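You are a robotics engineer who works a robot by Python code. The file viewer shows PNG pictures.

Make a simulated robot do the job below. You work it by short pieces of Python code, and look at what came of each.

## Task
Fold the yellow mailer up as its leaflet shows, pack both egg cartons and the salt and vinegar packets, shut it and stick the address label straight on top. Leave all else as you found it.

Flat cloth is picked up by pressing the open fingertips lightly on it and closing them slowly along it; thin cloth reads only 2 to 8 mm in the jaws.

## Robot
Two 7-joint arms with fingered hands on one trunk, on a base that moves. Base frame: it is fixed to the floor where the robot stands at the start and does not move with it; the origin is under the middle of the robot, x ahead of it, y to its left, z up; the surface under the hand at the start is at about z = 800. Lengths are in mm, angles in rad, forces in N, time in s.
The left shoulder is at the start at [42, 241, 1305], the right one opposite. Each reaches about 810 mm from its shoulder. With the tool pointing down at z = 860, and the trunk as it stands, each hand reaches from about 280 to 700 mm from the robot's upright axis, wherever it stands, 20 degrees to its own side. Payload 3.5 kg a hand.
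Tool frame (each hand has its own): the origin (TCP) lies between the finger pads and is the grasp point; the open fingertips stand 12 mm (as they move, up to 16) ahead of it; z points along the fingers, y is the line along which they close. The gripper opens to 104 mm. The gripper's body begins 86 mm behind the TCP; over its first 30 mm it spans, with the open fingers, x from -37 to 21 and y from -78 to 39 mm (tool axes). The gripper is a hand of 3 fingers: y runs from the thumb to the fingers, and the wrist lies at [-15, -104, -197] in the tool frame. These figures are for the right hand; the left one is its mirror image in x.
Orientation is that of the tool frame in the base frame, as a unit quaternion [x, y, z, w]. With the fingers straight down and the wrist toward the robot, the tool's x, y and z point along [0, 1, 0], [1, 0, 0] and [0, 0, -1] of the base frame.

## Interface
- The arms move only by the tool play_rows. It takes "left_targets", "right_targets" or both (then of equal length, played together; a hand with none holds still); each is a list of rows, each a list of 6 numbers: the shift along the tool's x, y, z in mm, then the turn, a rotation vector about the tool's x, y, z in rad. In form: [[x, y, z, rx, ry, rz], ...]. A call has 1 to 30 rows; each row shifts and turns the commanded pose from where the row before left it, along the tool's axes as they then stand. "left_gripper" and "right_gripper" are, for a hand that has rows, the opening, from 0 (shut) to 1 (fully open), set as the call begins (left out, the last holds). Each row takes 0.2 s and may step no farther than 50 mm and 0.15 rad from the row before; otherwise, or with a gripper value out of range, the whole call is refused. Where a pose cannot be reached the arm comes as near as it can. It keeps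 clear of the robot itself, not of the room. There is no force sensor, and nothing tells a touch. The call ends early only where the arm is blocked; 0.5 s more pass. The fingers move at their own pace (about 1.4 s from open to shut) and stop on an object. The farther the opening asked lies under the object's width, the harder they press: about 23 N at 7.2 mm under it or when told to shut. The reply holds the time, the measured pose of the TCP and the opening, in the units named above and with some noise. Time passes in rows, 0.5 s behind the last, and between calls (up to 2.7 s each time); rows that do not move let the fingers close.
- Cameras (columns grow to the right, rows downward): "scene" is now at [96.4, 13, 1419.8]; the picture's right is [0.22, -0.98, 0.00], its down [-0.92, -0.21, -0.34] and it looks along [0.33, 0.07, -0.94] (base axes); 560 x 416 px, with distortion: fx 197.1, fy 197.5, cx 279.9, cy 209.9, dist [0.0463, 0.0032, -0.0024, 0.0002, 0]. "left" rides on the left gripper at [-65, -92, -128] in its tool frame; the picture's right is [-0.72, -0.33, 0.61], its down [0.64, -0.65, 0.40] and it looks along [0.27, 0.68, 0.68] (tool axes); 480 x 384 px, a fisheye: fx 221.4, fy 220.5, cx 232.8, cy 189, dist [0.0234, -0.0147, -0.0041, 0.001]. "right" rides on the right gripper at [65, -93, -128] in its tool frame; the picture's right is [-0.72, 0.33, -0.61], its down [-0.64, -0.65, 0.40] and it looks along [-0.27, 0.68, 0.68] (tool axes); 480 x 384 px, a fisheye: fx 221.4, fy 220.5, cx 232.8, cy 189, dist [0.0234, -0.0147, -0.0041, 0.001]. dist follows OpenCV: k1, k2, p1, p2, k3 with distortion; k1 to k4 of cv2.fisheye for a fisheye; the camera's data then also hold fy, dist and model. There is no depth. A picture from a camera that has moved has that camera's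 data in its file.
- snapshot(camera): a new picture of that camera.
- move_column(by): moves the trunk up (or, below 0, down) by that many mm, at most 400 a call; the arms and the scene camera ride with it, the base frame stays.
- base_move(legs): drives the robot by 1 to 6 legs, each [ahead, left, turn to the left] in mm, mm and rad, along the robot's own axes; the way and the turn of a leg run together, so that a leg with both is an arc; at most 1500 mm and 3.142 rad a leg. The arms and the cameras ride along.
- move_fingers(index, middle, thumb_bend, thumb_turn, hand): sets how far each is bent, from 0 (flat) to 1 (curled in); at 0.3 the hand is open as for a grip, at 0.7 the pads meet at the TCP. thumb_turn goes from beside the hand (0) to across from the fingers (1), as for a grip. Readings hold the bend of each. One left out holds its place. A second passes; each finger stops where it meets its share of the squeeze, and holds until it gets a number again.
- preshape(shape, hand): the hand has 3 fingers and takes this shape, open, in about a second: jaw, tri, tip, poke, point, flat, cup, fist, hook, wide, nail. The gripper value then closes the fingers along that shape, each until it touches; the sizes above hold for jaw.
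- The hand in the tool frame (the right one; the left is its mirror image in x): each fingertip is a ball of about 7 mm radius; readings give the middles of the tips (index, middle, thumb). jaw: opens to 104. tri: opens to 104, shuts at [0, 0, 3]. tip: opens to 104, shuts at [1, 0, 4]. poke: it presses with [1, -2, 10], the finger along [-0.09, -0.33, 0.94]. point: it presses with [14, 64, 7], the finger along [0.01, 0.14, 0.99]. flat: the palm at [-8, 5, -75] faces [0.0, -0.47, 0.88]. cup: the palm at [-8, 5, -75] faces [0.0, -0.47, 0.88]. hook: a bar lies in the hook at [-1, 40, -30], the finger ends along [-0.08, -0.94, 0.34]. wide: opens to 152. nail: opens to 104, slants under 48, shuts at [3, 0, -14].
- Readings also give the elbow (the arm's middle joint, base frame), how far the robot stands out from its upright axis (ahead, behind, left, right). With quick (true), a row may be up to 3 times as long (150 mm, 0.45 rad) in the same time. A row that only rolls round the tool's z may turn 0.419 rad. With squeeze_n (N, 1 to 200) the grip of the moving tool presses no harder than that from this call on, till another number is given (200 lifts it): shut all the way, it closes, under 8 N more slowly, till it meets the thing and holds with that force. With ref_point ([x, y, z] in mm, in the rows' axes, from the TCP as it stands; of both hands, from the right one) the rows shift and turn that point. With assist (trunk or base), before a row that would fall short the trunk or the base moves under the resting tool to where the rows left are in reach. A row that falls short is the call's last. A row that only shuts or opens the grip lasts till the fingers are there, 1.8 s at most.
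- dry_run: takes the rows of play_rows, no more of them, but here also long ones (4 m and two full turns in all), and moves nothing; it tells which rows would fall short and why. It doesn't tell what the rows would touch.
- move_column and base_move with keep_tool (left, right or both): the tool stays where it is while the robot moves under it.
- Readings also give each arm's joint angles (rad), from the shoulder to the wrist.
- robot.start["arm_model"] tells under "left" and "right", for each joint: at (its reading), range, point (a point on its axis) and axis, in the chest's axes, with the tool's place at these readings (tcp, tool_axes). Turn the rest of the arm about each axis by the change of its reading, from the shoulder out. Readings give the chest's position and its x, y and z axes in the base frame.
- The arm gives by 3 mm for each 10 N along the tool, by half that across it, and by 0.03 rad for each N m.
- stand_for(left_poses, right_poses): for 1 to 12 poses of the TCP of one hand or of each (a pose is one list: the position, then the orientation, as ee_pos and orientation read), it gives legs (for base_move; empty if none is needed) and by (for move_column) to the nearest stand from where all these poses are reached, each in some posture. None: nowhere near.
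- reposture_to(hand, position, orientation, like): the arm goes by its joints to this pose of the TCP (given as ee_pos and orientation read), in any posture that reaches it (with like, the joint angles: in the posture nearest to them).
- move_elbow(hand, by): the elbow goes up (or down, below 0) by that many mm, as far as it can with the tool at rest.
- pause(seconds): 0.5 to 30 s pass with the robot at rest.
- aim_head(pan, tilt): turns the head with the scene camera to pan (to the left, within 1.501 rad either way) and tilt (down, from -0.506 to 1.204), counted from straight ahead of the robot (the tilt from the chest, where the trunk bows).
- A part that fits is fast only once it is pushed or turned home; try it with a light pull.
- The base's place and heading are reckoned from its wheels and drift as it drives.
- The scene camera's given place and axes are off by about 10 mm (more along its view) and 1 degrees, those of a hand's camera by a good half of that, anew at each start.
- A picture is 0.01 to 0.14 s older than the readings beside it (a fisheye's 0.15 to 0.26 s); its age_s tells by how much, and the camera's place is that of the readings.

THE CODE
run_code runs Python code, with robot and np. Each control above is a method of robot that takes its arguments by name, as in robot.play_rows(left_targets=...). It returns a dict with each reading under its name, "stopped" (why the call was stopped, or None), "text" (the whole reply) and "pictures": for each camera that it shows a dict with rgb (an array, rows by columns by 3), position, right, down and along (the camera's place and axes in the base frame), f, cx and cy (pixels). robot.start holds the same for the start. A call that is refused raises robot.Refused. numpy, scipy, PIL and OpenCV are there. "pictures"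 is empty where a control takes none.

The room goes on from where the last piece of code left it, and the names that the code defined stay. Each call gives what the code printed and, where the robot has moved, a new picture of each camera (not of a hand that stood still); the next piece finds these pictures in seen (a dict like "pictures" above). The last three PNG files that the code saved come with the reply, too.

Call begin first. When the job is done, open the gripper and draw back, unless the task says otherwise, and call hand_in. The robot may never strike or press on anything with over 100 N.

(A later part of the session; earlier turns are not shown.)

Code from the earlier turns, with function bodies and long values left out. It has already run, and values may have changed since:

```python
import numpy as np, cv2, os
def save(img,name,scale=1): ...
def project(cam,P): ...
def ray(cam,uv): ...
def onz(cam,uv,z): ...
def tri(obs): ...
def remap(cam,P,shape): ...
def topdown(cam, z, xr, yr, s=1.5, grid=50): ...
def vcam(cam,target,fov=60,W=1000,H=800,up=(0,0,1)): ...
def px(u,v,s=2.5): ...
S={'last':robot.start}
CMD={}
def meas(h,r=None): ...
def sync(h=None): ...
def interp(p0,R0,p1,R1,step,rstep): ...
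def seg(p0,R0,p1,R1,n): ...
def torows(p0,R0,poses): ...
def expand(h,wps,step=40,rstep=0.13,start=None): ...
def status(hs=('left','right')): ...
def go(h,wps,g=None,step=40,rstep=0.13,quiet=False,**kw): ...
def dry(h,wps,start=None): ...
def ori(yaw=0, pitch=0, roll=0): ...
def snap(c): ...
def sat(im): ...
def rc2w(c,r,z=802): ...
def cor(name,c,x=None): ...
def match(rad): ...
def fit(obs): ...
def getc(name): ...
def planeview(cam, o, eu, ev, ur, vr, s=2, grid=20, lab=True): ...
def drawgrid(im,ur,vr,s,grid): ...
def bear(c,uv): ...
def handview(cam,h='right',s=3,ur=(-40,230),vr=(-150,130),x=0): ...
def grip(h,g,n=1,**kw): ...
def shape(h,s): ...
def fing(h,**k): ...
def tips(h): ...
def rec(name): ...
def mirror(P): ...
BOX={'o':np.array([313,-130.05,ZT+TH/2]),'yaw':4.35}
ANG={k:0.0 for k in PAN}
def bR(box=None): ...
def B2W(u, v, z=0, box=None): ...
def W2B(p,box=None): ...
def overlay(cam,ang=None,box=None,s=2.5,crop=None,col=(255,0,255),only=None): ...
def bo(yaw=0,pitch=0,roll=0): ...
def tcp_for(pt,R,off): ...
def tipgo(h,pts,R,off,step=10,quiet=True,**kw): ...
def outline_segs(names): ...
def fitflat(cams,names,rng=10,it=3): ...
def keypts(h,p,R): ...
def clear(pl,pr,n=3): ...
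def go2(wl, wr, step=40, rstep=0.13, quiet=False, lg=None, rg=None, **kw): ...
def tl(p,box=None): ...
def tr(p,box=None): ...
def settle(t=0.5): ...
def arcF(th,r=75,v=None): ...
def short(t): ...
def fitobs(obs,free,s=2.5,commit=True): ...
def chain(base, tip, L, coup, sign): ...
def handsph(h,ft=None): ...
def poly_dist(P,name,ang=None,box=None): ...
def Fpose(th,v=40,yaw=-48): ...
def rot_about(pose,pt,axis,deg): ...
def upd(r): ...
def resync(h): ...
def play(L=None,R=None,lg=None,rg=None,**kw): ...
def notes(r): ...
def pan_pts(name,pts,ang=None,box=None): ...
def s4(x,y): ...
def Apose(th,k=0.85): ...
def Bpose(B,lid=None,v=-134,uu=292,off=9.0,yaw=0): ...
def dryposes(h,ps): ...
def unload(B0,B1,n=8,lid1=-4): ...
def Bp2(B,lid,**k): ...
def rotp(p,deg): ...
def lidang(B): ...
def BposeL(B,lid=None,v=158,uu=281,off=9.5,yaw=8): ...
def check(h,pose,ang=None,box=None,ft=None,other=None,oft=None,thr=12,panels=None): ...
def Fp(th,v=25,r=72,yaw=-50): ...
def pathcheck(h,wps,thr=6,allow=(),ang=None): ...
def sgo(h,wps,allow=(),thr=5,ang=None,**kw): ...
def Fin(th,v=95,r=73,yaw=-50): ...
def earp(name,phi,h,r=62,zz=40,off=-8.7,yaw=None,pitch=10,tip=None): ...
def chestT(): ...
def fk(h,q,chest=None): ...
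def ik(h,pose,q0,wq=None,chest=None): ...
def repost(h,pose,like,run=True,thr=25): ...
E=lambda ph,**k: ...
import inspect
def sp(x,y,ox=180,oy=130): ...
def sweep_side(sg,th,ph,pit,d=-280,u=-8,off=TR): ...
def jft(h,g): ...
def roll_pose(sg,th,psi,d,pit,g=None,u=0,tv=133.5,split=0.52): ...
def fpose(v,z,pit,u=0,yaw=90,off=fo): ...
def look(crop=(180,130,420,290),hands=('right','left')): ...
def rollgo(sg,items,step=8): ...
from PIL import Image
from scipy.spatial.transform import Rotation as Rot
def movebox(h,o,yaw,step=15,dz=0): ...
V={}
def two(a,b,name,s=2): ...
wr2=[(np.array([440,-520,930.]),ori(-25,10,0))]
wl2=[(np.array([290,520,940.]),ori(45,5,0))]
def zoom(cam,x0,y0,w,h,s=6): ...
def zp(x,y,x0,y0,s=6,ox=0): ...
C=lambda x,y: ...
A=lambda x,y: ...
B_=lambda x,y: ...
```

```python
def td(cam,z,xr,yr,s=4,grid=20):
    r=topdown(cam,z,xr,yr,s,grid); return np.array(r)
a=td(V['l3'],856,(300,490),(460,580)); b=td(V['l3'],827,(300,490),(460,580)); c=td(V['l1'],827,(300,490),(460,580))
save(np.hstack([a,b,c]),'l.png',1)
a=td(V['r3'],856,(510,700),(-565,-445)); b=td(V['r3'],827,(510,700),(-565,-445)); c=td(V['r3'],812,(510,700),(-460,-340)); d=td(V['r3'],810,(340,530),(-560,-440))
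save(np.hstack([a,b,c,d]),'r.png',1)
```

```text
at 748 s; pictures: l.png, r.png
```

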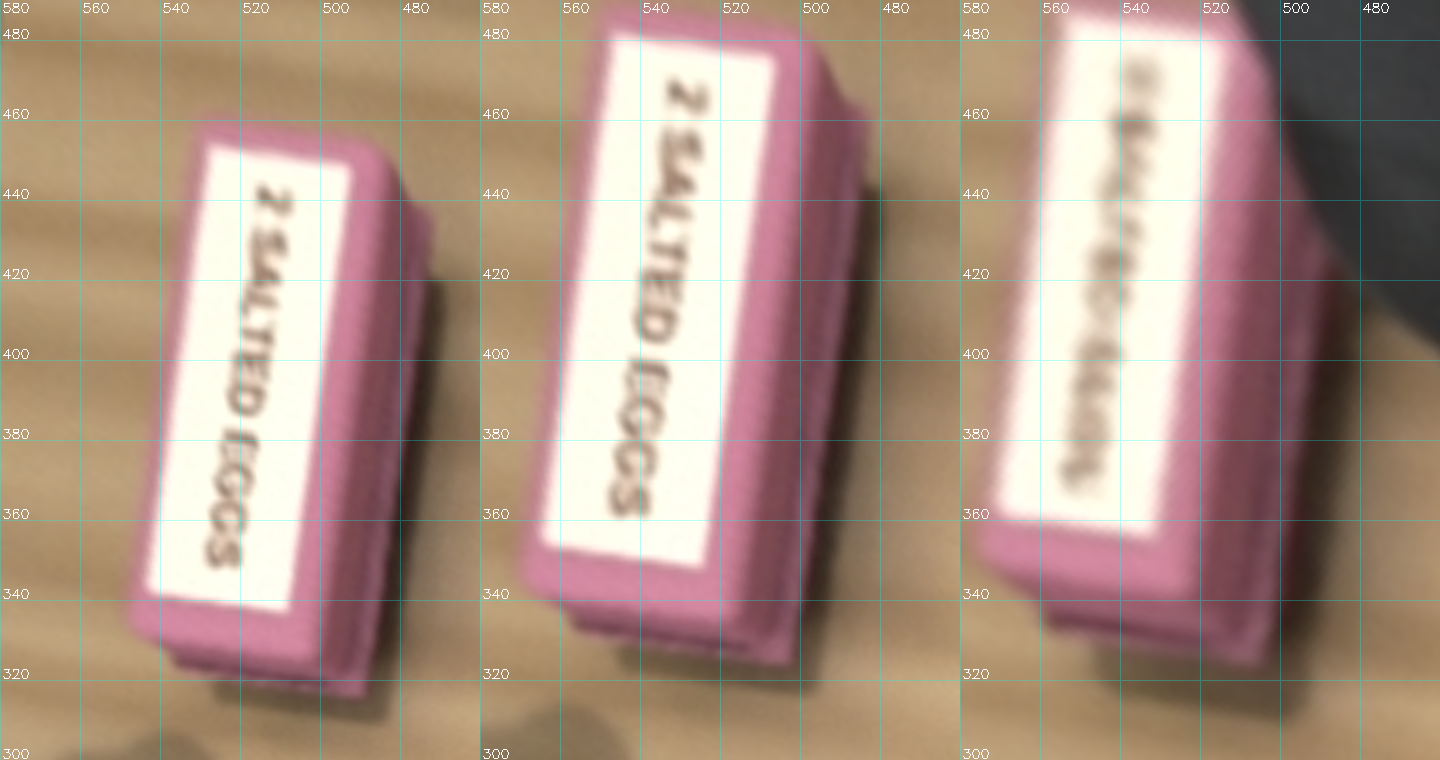

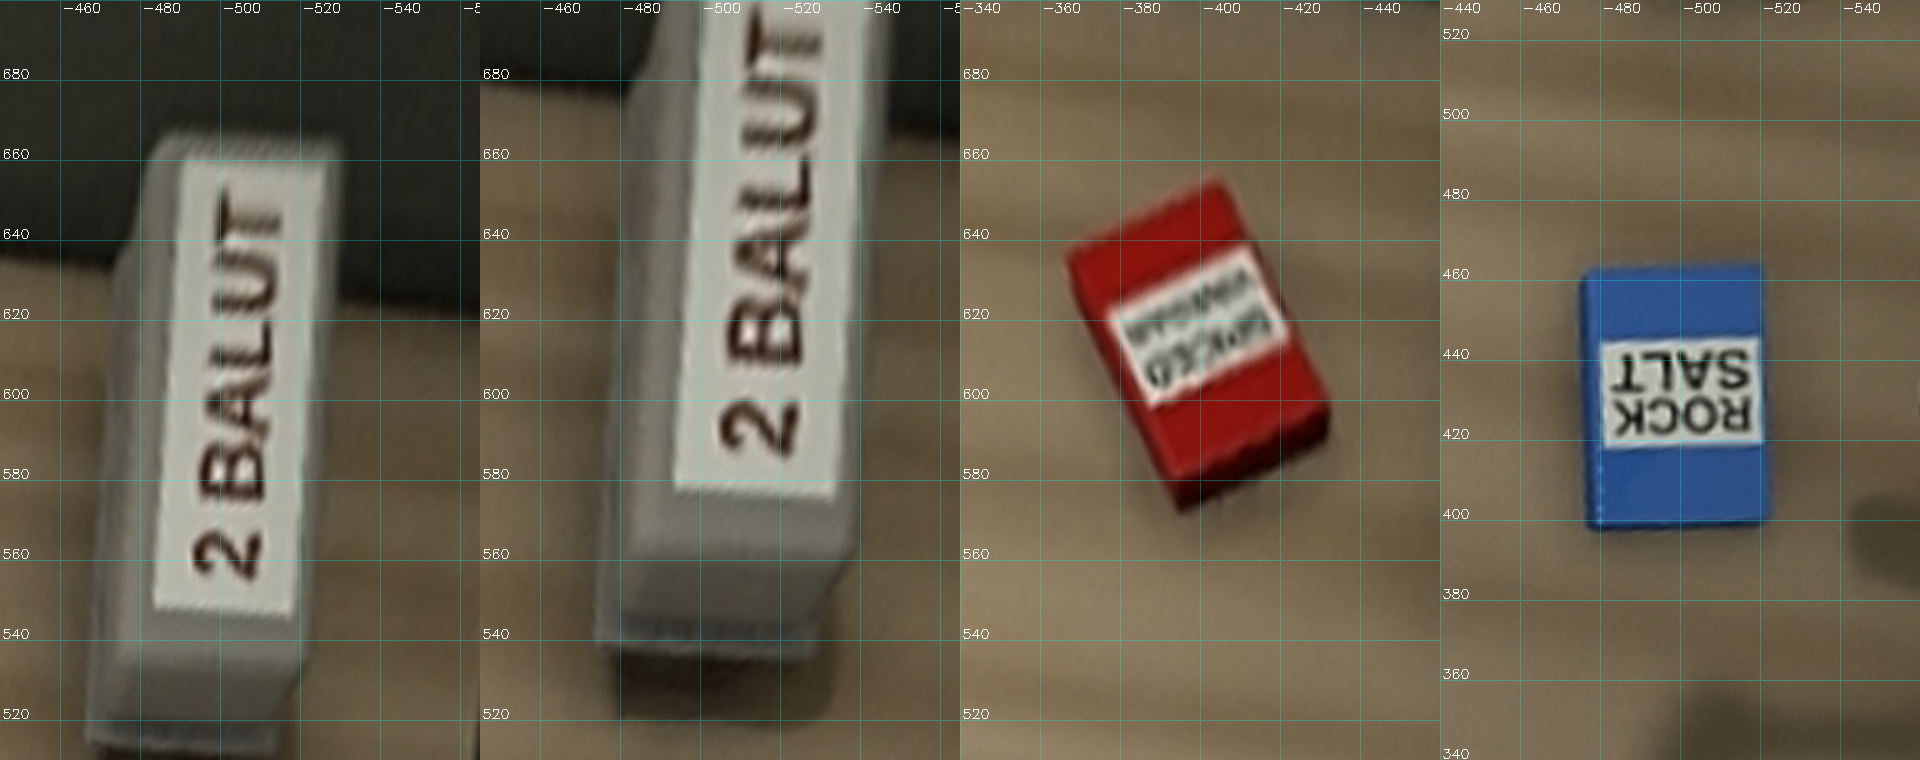

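```python
OBJ={'pink':(395.5,518.5,-7.6),'grey':(603.5,-504,-3.7),'red':(617,-399,26),'blue':(431,-501,1.5)}
def PQ(p,R_): return list(map(float,np.r_[p,R_.as_quat()]))
def lean(R_,deg): return R_*Rot.from_euler('y',deg,degrees=True)
R0=ori(90,0,0)
for d in (-20,20): print(d, lean(R0,d).apply([-15,-104,-197]))
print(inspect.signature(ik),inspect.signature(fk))
for ln in (0,-15,-25):
    for name in ('grey','red'):
        x,y,a=OBJ[name]
        ps=[PQ([x,y,841 if name=='grey' else 813],lean(ori(90+a,0,0),ln)),PQ(B2W(5,-54,45),lean(bo(90),ln)),PQ(B2W(5,-54,140),lean(bo(90),ln))]
        r=robot.stand_for(right_poses=ps); print(ln,name,r['text'].replace('\n',' '))
x,y,a=OBJ['red']
print(robot.stand_for(right_poses=[PQ([x,y,813],ori(a,0,0))])['text'])
```

```text
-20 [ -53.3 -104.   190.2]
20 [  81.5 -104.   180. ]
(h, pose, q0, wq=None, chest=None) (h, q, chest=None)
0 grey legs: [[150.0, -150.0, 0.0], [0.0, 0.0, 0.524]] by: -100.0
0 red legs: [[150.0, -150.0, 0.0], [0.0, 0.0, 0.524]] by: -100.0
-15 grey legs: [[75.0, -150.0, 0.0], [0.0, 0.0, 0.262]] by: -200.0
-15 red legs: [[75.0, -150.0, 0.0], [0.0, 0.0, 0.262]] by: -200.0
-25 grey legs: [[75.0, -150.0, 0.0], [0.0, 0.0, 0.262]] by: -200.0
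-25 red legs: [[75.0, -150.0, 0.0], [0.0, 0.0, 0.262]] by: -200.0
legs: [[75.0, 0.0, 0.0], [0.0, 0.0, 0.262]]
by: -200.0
at 748 s; pictures: scene
```

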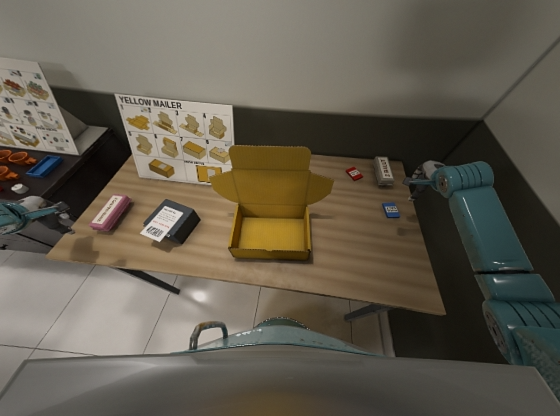

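```python
wl=[(np.array([250,440,1060.]),ori(10,15,0)),(np.array([215,340,1130.]),ori(0,25,0))]
wr=[(np.array([380,-430,1010.]),ori(10,10,0)),(np.array([300,-350,1080.]),ori(30,10,0))]
print(dryposes('left',expand('left',wl)),dryposes('right',expand('right',wr)))
go('left',wl); go('right',wr)
print(S['last']['text'])
```

```text
left hand would fall short: row 9 (row 9: joint 4 at its end (1 is at the shoulder); short by 9.0 mm and 0.017 rad; the last pose is in reach with the trunk moved by 50.0 ok
NOTE: None ['left hand out of reach, approached as far as the arm can: row 9 (row 9: joint 4 at its end (1 is at the shoulder); short by 10.0 mm and 0.017 rad)']
Traceback (most recent call last):
  File "code157", line 5, in <module>
    go('left',wl); go('right',wr)
    ~~^^^^^^^^^^^
  File "code3", line 60, in go
    ok=play(L=ps,lg=g,**kw) if h=='left' else play(R=ps,rg=g,**kw)
       ~~~~^^^^^^^^^^^^^^^^
  File "code53", line 24, in play
    raise RuntimeError('move fell short')
RuntimeError: move fell short
at 750 s; pictures: scene, left
```

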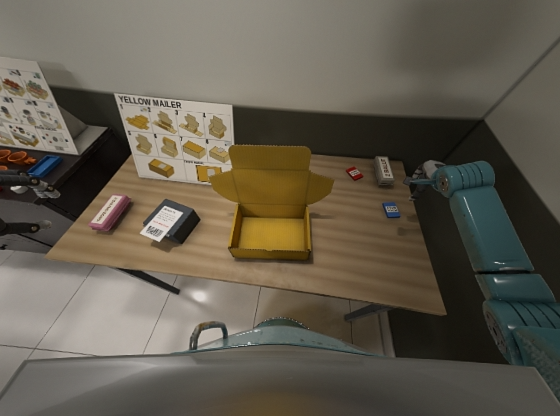

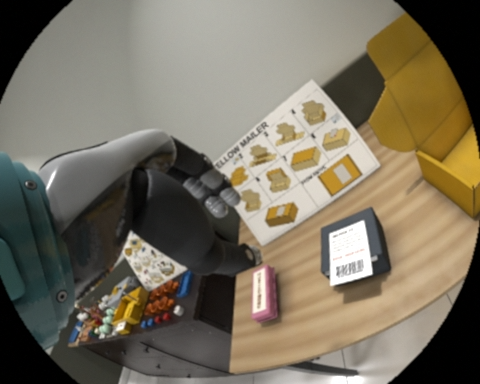

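```python
CMD['left']=meas('left'); print(CMD['left'][0])
go('right',wr)
print(S['last']['text'])
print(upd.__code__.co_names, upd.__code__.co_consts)
```

```text
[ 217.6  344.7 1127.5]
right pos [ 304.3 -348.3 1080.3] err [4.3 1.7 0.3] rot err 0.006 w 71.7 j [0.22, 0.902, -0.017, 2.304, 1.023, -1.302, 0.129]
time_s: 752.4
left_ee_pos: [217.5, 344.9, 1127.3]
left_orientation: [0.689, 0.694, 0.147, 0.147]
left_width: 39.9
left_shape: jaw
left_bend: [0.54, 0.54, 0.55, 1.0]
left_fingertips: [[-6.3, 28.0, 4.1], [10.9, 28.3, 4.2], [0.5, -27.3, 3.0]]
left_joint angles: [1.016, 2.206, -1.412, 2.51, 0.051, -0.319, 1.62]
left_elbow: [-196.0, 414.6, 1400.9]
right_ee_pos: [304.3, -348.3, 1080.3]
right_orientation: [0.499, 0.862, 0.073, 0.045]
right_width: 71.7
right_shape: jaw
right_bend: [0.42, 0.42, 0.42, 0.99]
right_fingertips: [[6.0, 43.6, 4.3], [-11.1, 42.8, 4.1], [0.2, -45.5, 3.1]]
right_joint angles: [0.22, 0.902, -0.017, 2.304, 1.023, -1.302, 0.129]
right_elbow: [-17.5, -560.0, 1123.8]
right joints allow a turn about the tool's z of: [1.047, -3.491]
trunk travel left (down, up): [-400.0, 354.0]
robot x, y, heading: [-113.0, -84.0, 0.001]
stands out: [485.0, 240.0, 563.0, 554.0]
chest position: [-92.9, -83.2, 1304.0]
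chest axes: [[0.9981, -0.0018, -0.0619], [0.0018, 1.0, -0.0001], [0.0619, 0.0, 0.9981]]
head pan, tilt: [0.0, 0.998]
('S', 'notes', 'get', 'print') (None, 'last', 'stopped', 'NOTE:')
at 752 s; pictures: scene, right
```

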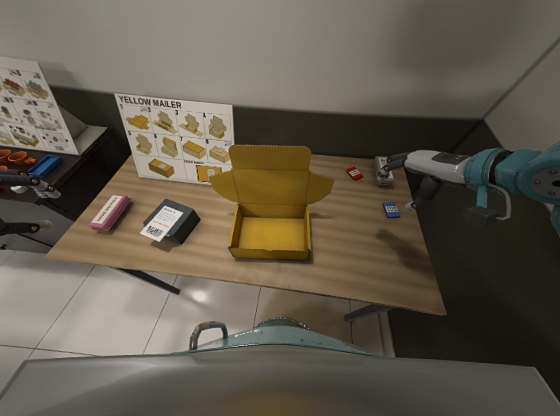

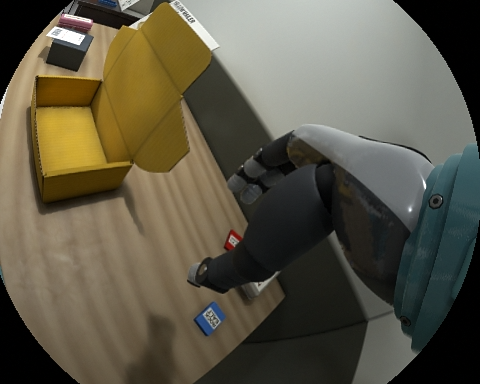

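```python
w=[(np.array([390,-420,960.]),ori(50,0,0))]
print(dryposes('right',expand('right',w)))
go('right',w)
r=robot.base_move(legs=[[80,-30,0.436]],keep_tool='right'); upd(r)
print(r['text'])
```

```text
ok
right pos [ 392.8 -420.9  959.3] err [ 2.8 -0.9 -0.7] rot err 0.008 w 71.7 j [0.579, 0.77, -0.332, 1.435, 1.279, -1.276, -0.756]
time_s: 758.2
left_ee_pos: [89.2, 434.9, 1126.1]
left_orientation: [0.52, 0.828, 0.177, 0.111]
left_width: 39.9
left_shape: jaw
left_bend: [0.54, 0.54, 0.55, 1.0]
left_fingertips: [[-6.3, 28.0, 4.1], [10.9, 28.3, 4.2], [0.5, -27.3, 3.0]]
left_joint angles: [1.021, 2.203, -1.422, 2.51, 0.045, -0.321, 1.62]
left_elbow: [-315.2, 323.0, 1398.0]
right_ee_pos: [397.8, -417.9, 959.0]
right_orientation: [0.34, 0.941, -0.001, -0.003]
right_width: 71.7
right_shape: jaw
right_bend: [0.42, 0.42, 0.42, 0.99]
right_fingertips: [[6.0, 43.6, 4.3], [-11.1, 42.8, 4.1], [0.2, -45.5, 3.1]]
right_joint angles: [-0.791, 0.709, 0.848, 2.063, 1.421, -1.147, -0.705]
right_elbow: [67.9, -551.1, 1148.5]
trunk travel left (down, up): [-400.0, 354.0]
robot x, y, heading: [-29.5, -92.3, 0.442]
stands out: [378.0, 240.0, 563.0, 584.0]
chest position: [-8.9, -86.1, 1306.5]
chest axes: [[0.903, 0.4253, -0.061], [-0.4261, 0.9047, -0.0001], [0.0552, 0.0261, 0.9981]]
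head pan, tilt: [0.0, 0.998]
at 758 s; pictures: scene, right, left
```

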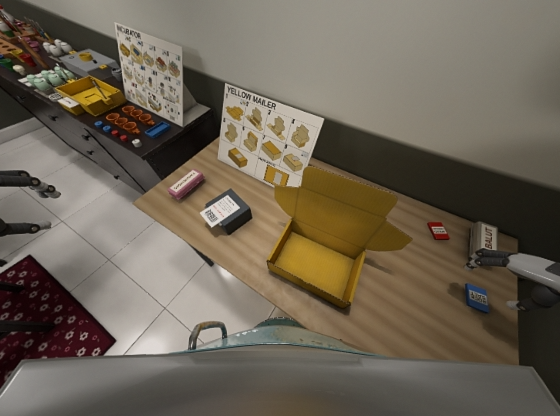

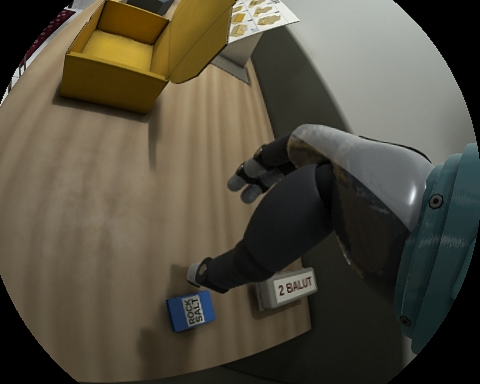

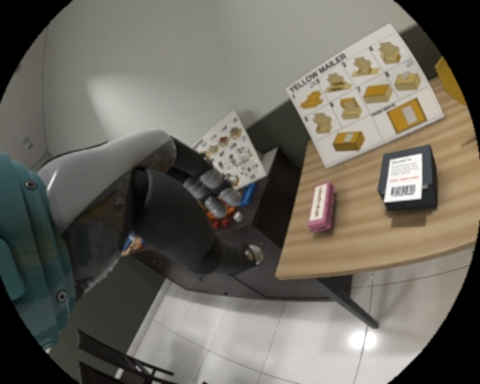

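```python
upd(robot.aim_head(pan=-0.75,tilt=1.0))
CMD['left']=meas('left'); CMD['right']=meas('right')
def objpoly(name,o=None):
    x,y,a=o or OBJ[name]
    L,W,Z={'pink':(113,36,856),'grey':(113,36,856),'red':(62,42,812),'blue':(64,42,811)}[name]
    c,s=np.cos(np.radians(a)),np.sin(np.radians(a))
    return np.array([[x+c*i*L/2-s*j*W/2,y+s*i*L/2+c*j*W/2,Z] for i,j in ((1,1),(1,-1),(-1,-1),(-1,1))])
import cv2
def ovl(cam,s=2.2,crop=None):
    im=np.ascontiguousarray(np.array(overlay(cam,ANG,s=s)))
    for n in OBJ:
        P=objpoly(n)
        if np.min((P-cam['position'])@np.array(cam['along']))<20: continue
        uv=project(cam,P)
        cv2.polylines(im,[np.round((uv+0.5)*s-0.5).astype(np.int32)],True,(0,255,0),1,cv2.LINE_AA)
    if crop: im=im[int(crop[1]*s):int(crop[3]*s),int(crop[0]*s):int(crop[2]*s)]
    return im
snap('scene'); snap('right')
save(ovl(getc('scene'),4,(90,90,400,320)),'s.png',1); save(ovl(getc('right')),'r.png',1)
for name,yaw,z,lns in (('blue',91.5,813,(0,-10)),('red',26,813,(0,)),('red',116,813,(-25,)),('grey',86.3,841,(0,-15,-25))):
    for ln in lns:
        x,y,a=OBJ[name]; R_=lean(ori(yaw,0,0),ln)
        print(name,yaw,ln,dryposes('right',expand('right',[(np.array([x,y,z+100.]),R_),(np.array([x,y,z*1.]),R_)]))[:330])
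```

```text
blue 91.5 0 ok
blue 91.5 -10 ok
red 26 0 ok
red 116 -25 right hand would fall short: row 11, 12, 13 (row 11: the arm is stretched; short by 12.0 mm and 0.0 rad; the last pose is in reach with the trunk moved by -150.0 mm; with
grey 86.3 0 right hand would fall short: row 6, 7, 8, 9 (row 6: the arm is stretched; short by 25.0 mm and 0.07 rad; the last pose is in reach with the trunk moved by -150.0 mm; with
grey 86.3 -15 right hand would fall short: row 8, 9 (row 8: the arm is stretched; short by 28.0 mm and 0.0 rad; the last pose is in reach with the trunk moved by -150.0 mm; with assist
grey 86.3 -25 right hand would fall short: row 9 (row 9: the arm is stretched; short by 9.0 mm and 0.0 rad; the last pose is in reach with the trunk moved by -100.0 mm; with assist the
at 760 s; pictures: scene, s.png, r.png
```

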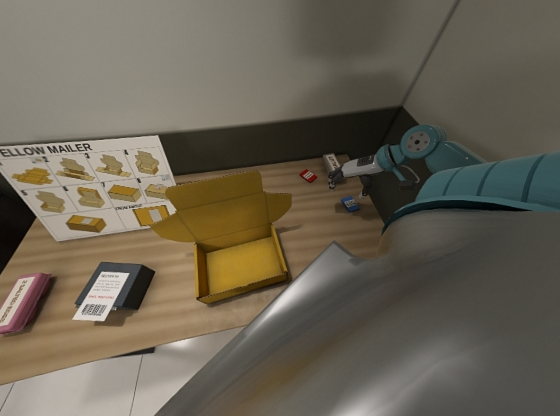

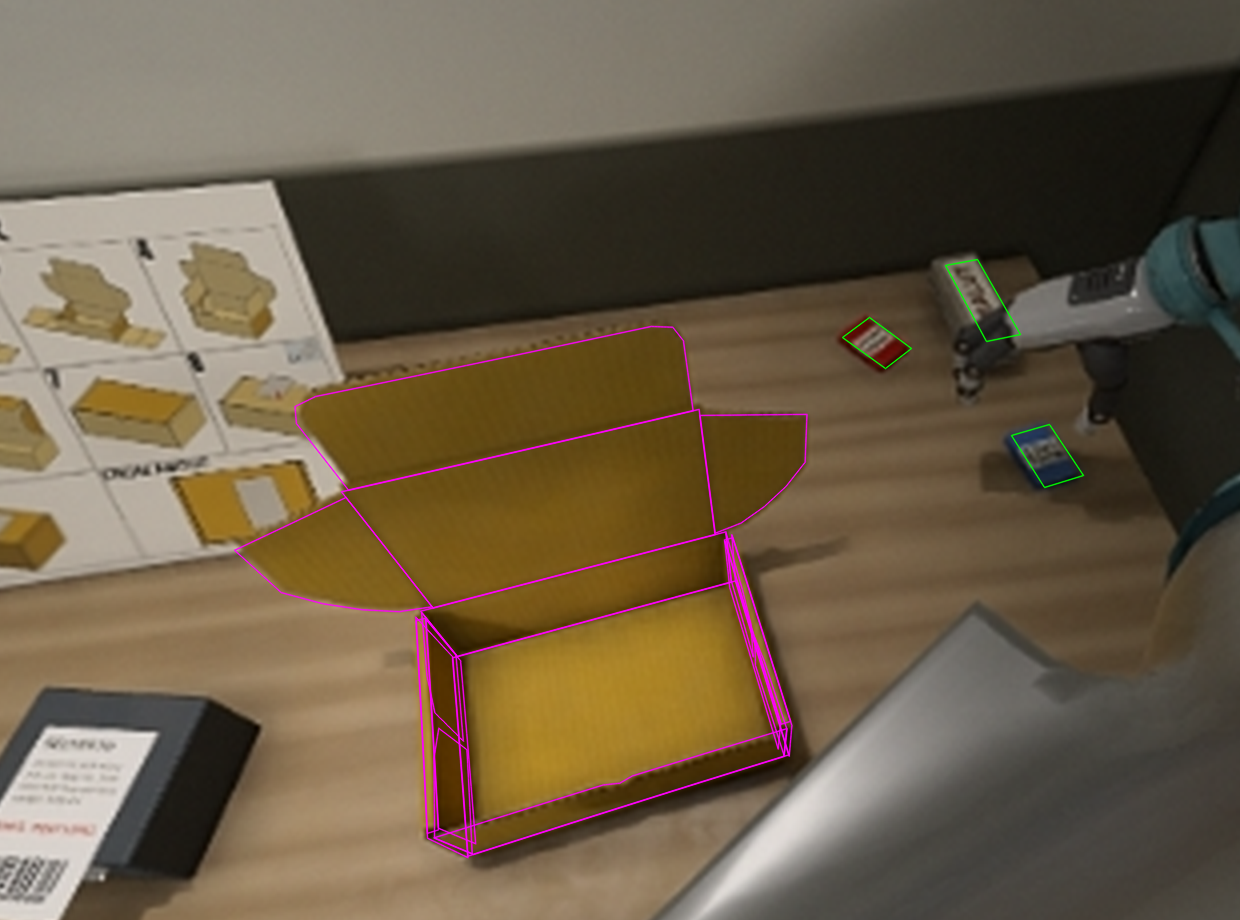

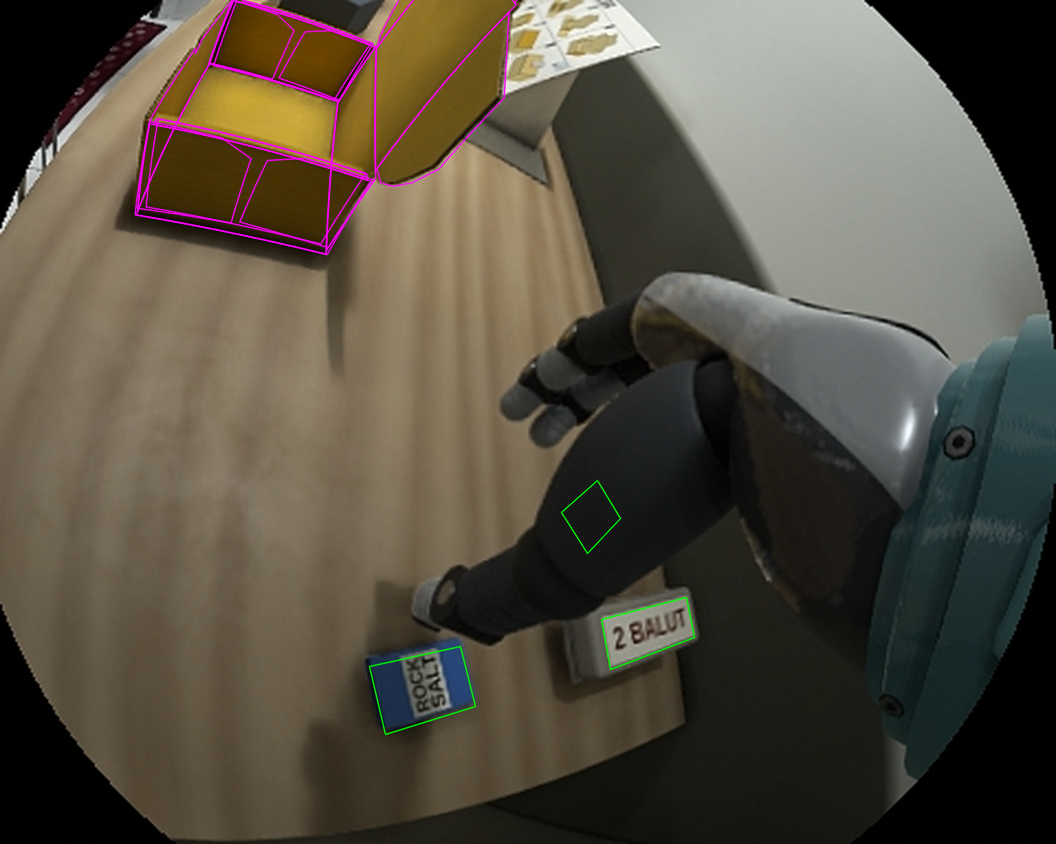

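```python
upd(robot.move_column(by=-140,keep_tool='right'))
CMD['left']=meas('left'); CMD['right']=meas('right')
print(S['last']['chest position'] if 'chest position' in S['last'] else list(S['last'].keys()))
for name,yaw,z,lns in (('blue',91.5,813,(0,)),('red',116,813,(-10,-15,-20)),('grey',86.3,841,(0,-8,-15))):
    for ln in lns:
        x,y,a=OBJ[name]; R_=lean(ori(yaw,0,0),ln)
        print(name,yaw,ln,dryposes('right',expand('right',[(np.array([x,y,z+100.]),R_),(np.array([x,y,z*1.]),R_)]))[:200])
for u,v,z,ln in ((36,0,16,-15),(-32,0,16,0),(5,-55,44,-8)):
    R_=lean(bo(90),ln)
    print(u,v,dryposes('right',expand('right',[(B2W(-10,-200,160),R_),(B2W(min(u,0),v,150),R_),(B2W(u,v,z),R_)]))[:330])
```

```text
NOTE: None ['the left hand was carried 16.0 mm aside']
[23.6, -70.3, 1167.2]
blue 91.5 0 ok
red 116 -10 ok
red 116 -15 ok
red 116 -20 ok
grey 86.3 0 right hand would fall short: row 8, 9 (row 8: joint 1, 5 at its end (1 is at the shoulder); short by 32.0 mm and 0.0 rad; the last pose is in reach with the trunk moved b
grey 86.3 -8 right hand would fall short: row 9 (row 9: joint 1, 5 at its end (1 is at the shoulder); short by 16.0 mm and 0.0 rad; another posture of the arm reaches the last pose; w
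grey 86.3 -15 ok
36 0 right hand would fall short: row 3, 4, 5, 6, 7, 8, 9, 10 (row 3: joint 4 at its end (1 is at the shoulder); short by 15.0 mm and 0.052 rad; another posture of the arm rea
-32 0 right hand would fall short: row 4, 5, 6, 7, 8, 9, 10, 11, 12 (row 4: joint 4 at its end (1 is at the shoulder); short by 16.0 mm and 0.052 rad; another posture of the ar
5 -55 right hand would fall short: row 4, 5, 6, 7, 8, 9, 10 (row 4: joint 4 at its end (1 is at the shoulder); short by 35.0 mm and 0.122 rad; the last pose is in reach with th
at 762 s; pictures: scene, left
```

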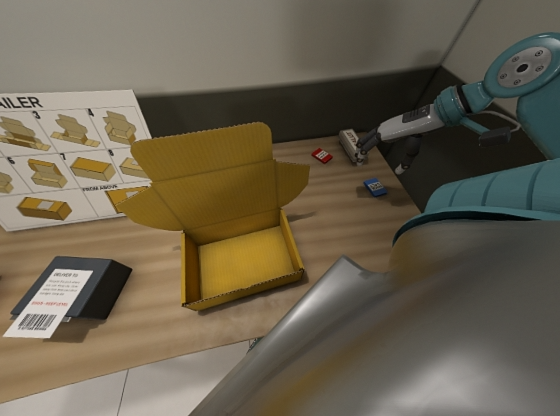

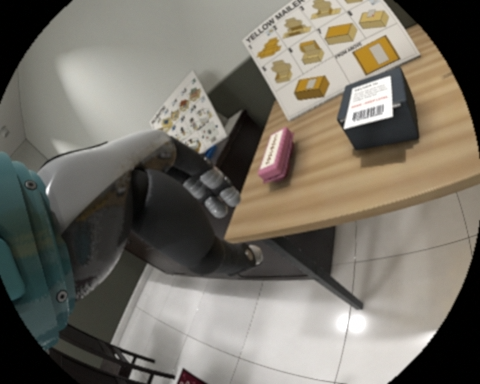

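```python
print(S['last']['right_elbow'],S['last']['right_joint angles'],S['last']['stands out'])
x,y,a=OBJ['red']; Rred=lean(ori(90+a,0,0),-10)
grip('right',0.64)
go('right',[(np.array([520,-400,930.]),lean(ori(90,0,0),-10)),(np.array([x,y,905.]),Rred),(np.array([x,y,860.]),Rred,15)])
print(S['last']['right_elbow'],S['last']['right_joint angles'],S['last']['stands out'])
settle(0.5); snap('right'); snap('scene')
save(ovl(getc('right')),'r.png',1); save(ovl(getc('scene'),4,(230,40,500,240)),'s.png',1)
```

```text
[88.8, -555.7, 1050.2] [-0.843, 0.75, 1.379, 2.25, 1.714, -1.436, -0.531] [398.0, 240.0, 560.0, 580.0]
right pos [ 616.4 -399.5  858.6] err [-0.6 -0.5 -1.4] rot err 0.004 w 64.9 j [0.899, 1.047, -0.358, 0.782, 1.639, -1.772, -2.077]
[368.0, -454.8, 1064.9] [0.899, 1.047, -0.358, 0.782, 1.639, -1.772, -2.077] [490.0, 240.0, 560.0, 714.0]
at 768 s; pictures: scene, right, r.png, s.png
```

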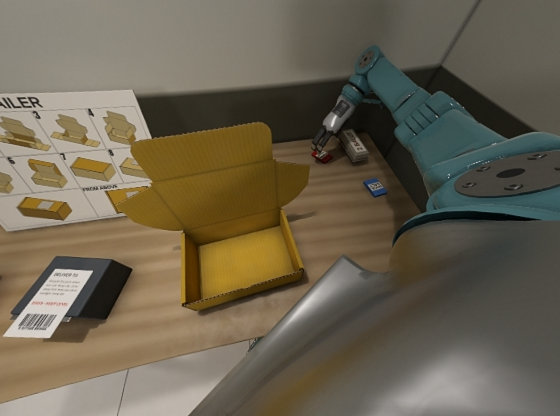

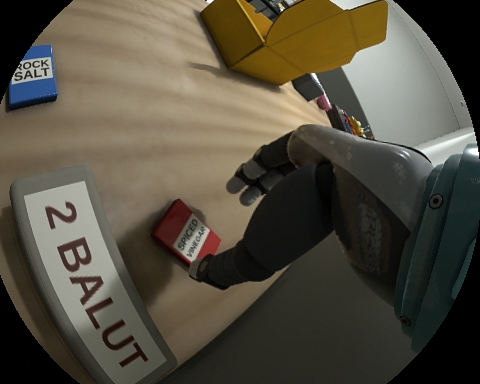

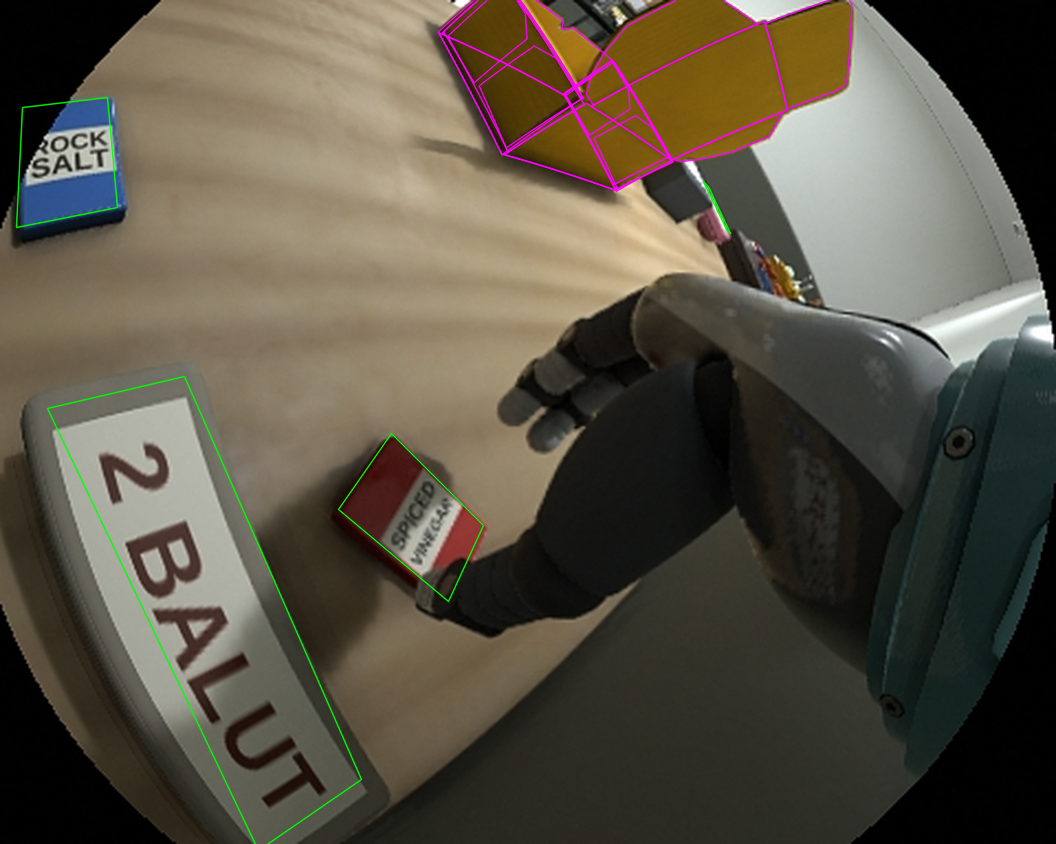

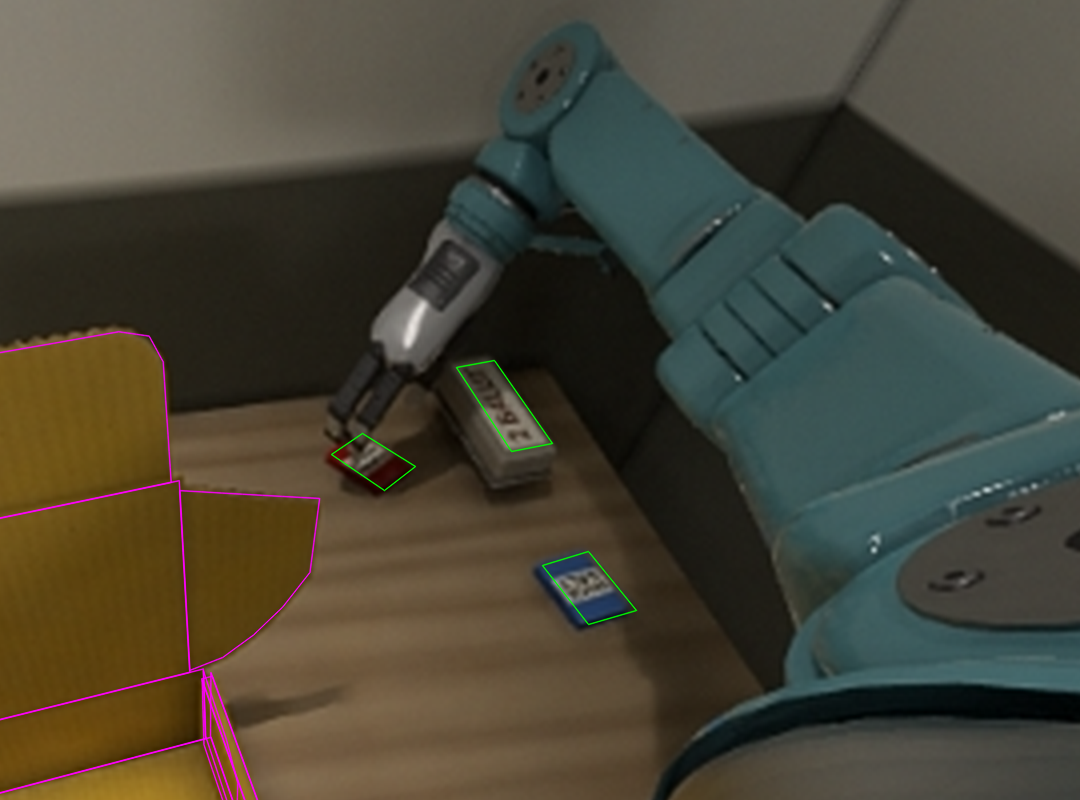

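```python
go('right',[(np.array([x+1,y,828.]),Rred,12),(np.array([x+1,y,814.]),Rred,5)])
print(tips('right'))
grip('right',0.0,squeeze_n=8); settle(0.5)
print(S['last']['right_width'],tips('right'))
go('right',[(np.array([x+1,y,830.]),Rred,6),(np.array([x+1,y,890.]),Rred,20)])
print(S['last']['right_width'])
snap('right'); save(ovl(getc('right')),'r.png',1)
```

```text
right pos [ 615.7 -398.3  812.6] err [-2.3  0.7 -1.4] rot err 0.004 w 64.9 j [0.901, 0.979, -0.379, 0.642, 1.592, -1.714, -2.194]
[[ 593.6 -364.2  807.1]
 [ 608.3 -357.7  810.4]
 [ 634.1 -435.5  809.4]]
41.6 [[ 599.2 -377.8  808.1]
 [ 614.2 -369.5  811. ]
 [ 628.8 -424.8  810. ]]
right pos [ 615.8 -398.4  890.9] err [-2.2  0.6  0.9] rot err 0.004 w 39.7 j [0.915, 1.077, -0.319, 0.85, 1.641, -1.824, -2.004]
39.7
at 773 s; pictures: scene, right, r.png
```

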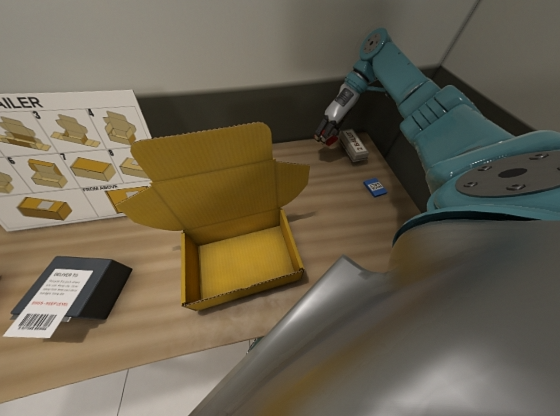

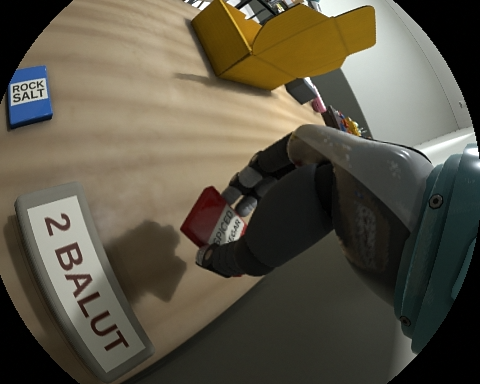

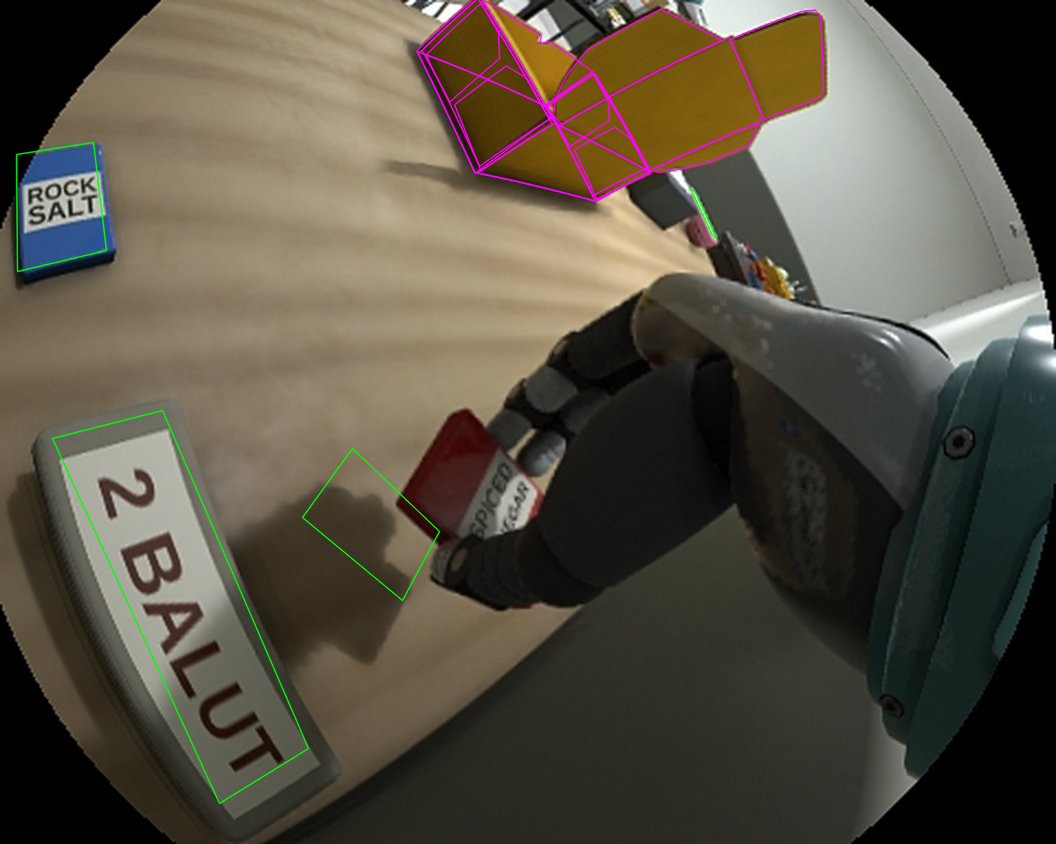

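```python
Rp=lean(bo(90),-10)
go('right',[(np.array([500,-390,910.]),Rp),(np.array([400,-380,930.]),Rp)])
upd(robot.move_column(by=170,keep_tool='right'))
CMD['left']=meas('left'); CMD['right']=meas('right')
print(S['last']['chest position'],S['last']['right_elbow'],S['last']['right_joint angles'])
w=[(B2W(0,-260,135),Rp),(B2W(0,-120,125),Rp),(B2W(20,0,120),Rp),(B2W(33,0,60),Rp,15),(B2W(34,0,17.5),Rp,8)]
print(pathcheck('right',w,thr=20),dryposes('right',expand('right',w)))
```

```text
right pos [ 398.1 -381.9  928.7] err [-1.9 -1.9 -1.3] rot err 0.004 w 39.1 j [-0.62, 0.78, 1.129, 2.206, 1.759, -1.597, -1.152]
[-14.2, -87.8, 1336.3] [103.7, -530.8, 1141.0] [-0.557, 0.709, 0.579, 1.873, 1.473, -1.293, -1.464]
{'idx3-base': 2.1, 'th3-base': 3.9, 'idx3-table': 4.9, 'mid3-base': 5.3, 'idx2-base': 13.6, 'mid2-base': 15.9} ok
at 779 s; pictures: scene, right, left
```

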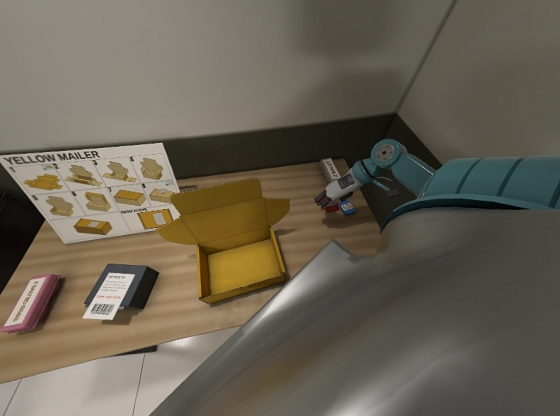

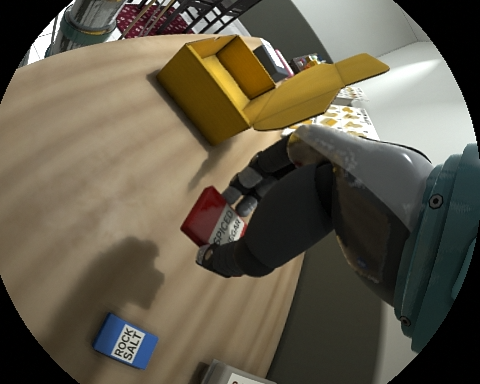

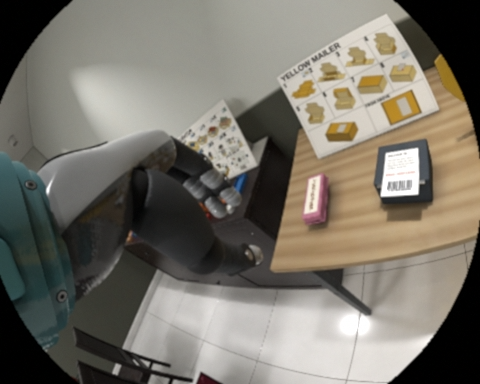

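```python
w[-1]=(B2W(34,0,17),Rp,6)
go('right',w)
print(W2B(meas('right')[0]))
snap('right'); save(ovl(getc('right')),'r0.png',1)
grip('right',0.58)
go('right',[(B2W(32,0,40),Rp,10),(B2W(20,0,125),Rp,25),(B2W(0,-120,130),Rp)])
OBJ['red']=tuple(B2W(35,0,0)[:2])+(BOX['yaw'],)
snap('right'); snap('scene'); save(ovl(getc('right')),'r.png',1); save(ovl(getc('scene'),4,(130,130,400,320)),'s.png',1)
```

```text
right pos [350.9 -52.5 818. ] err [-1.6 -1.1  1. ] rot err 0.004 w 39.6 j [-0.04, 0.25, -0.346, 1.758, 0.565, -1.018, -0.897]
[32.4 -1.1 18. ]
right pos [ 317.6 -170.   930.7] err [0.6 1.  0.7] rot err 0.004 w 60.3 j [-0.375, 0.506, -0.012, 2.332, 0.805, -1.243, -0.827]
at 788 s; pictures: scene, right, r0.png, r.png, s.png
```

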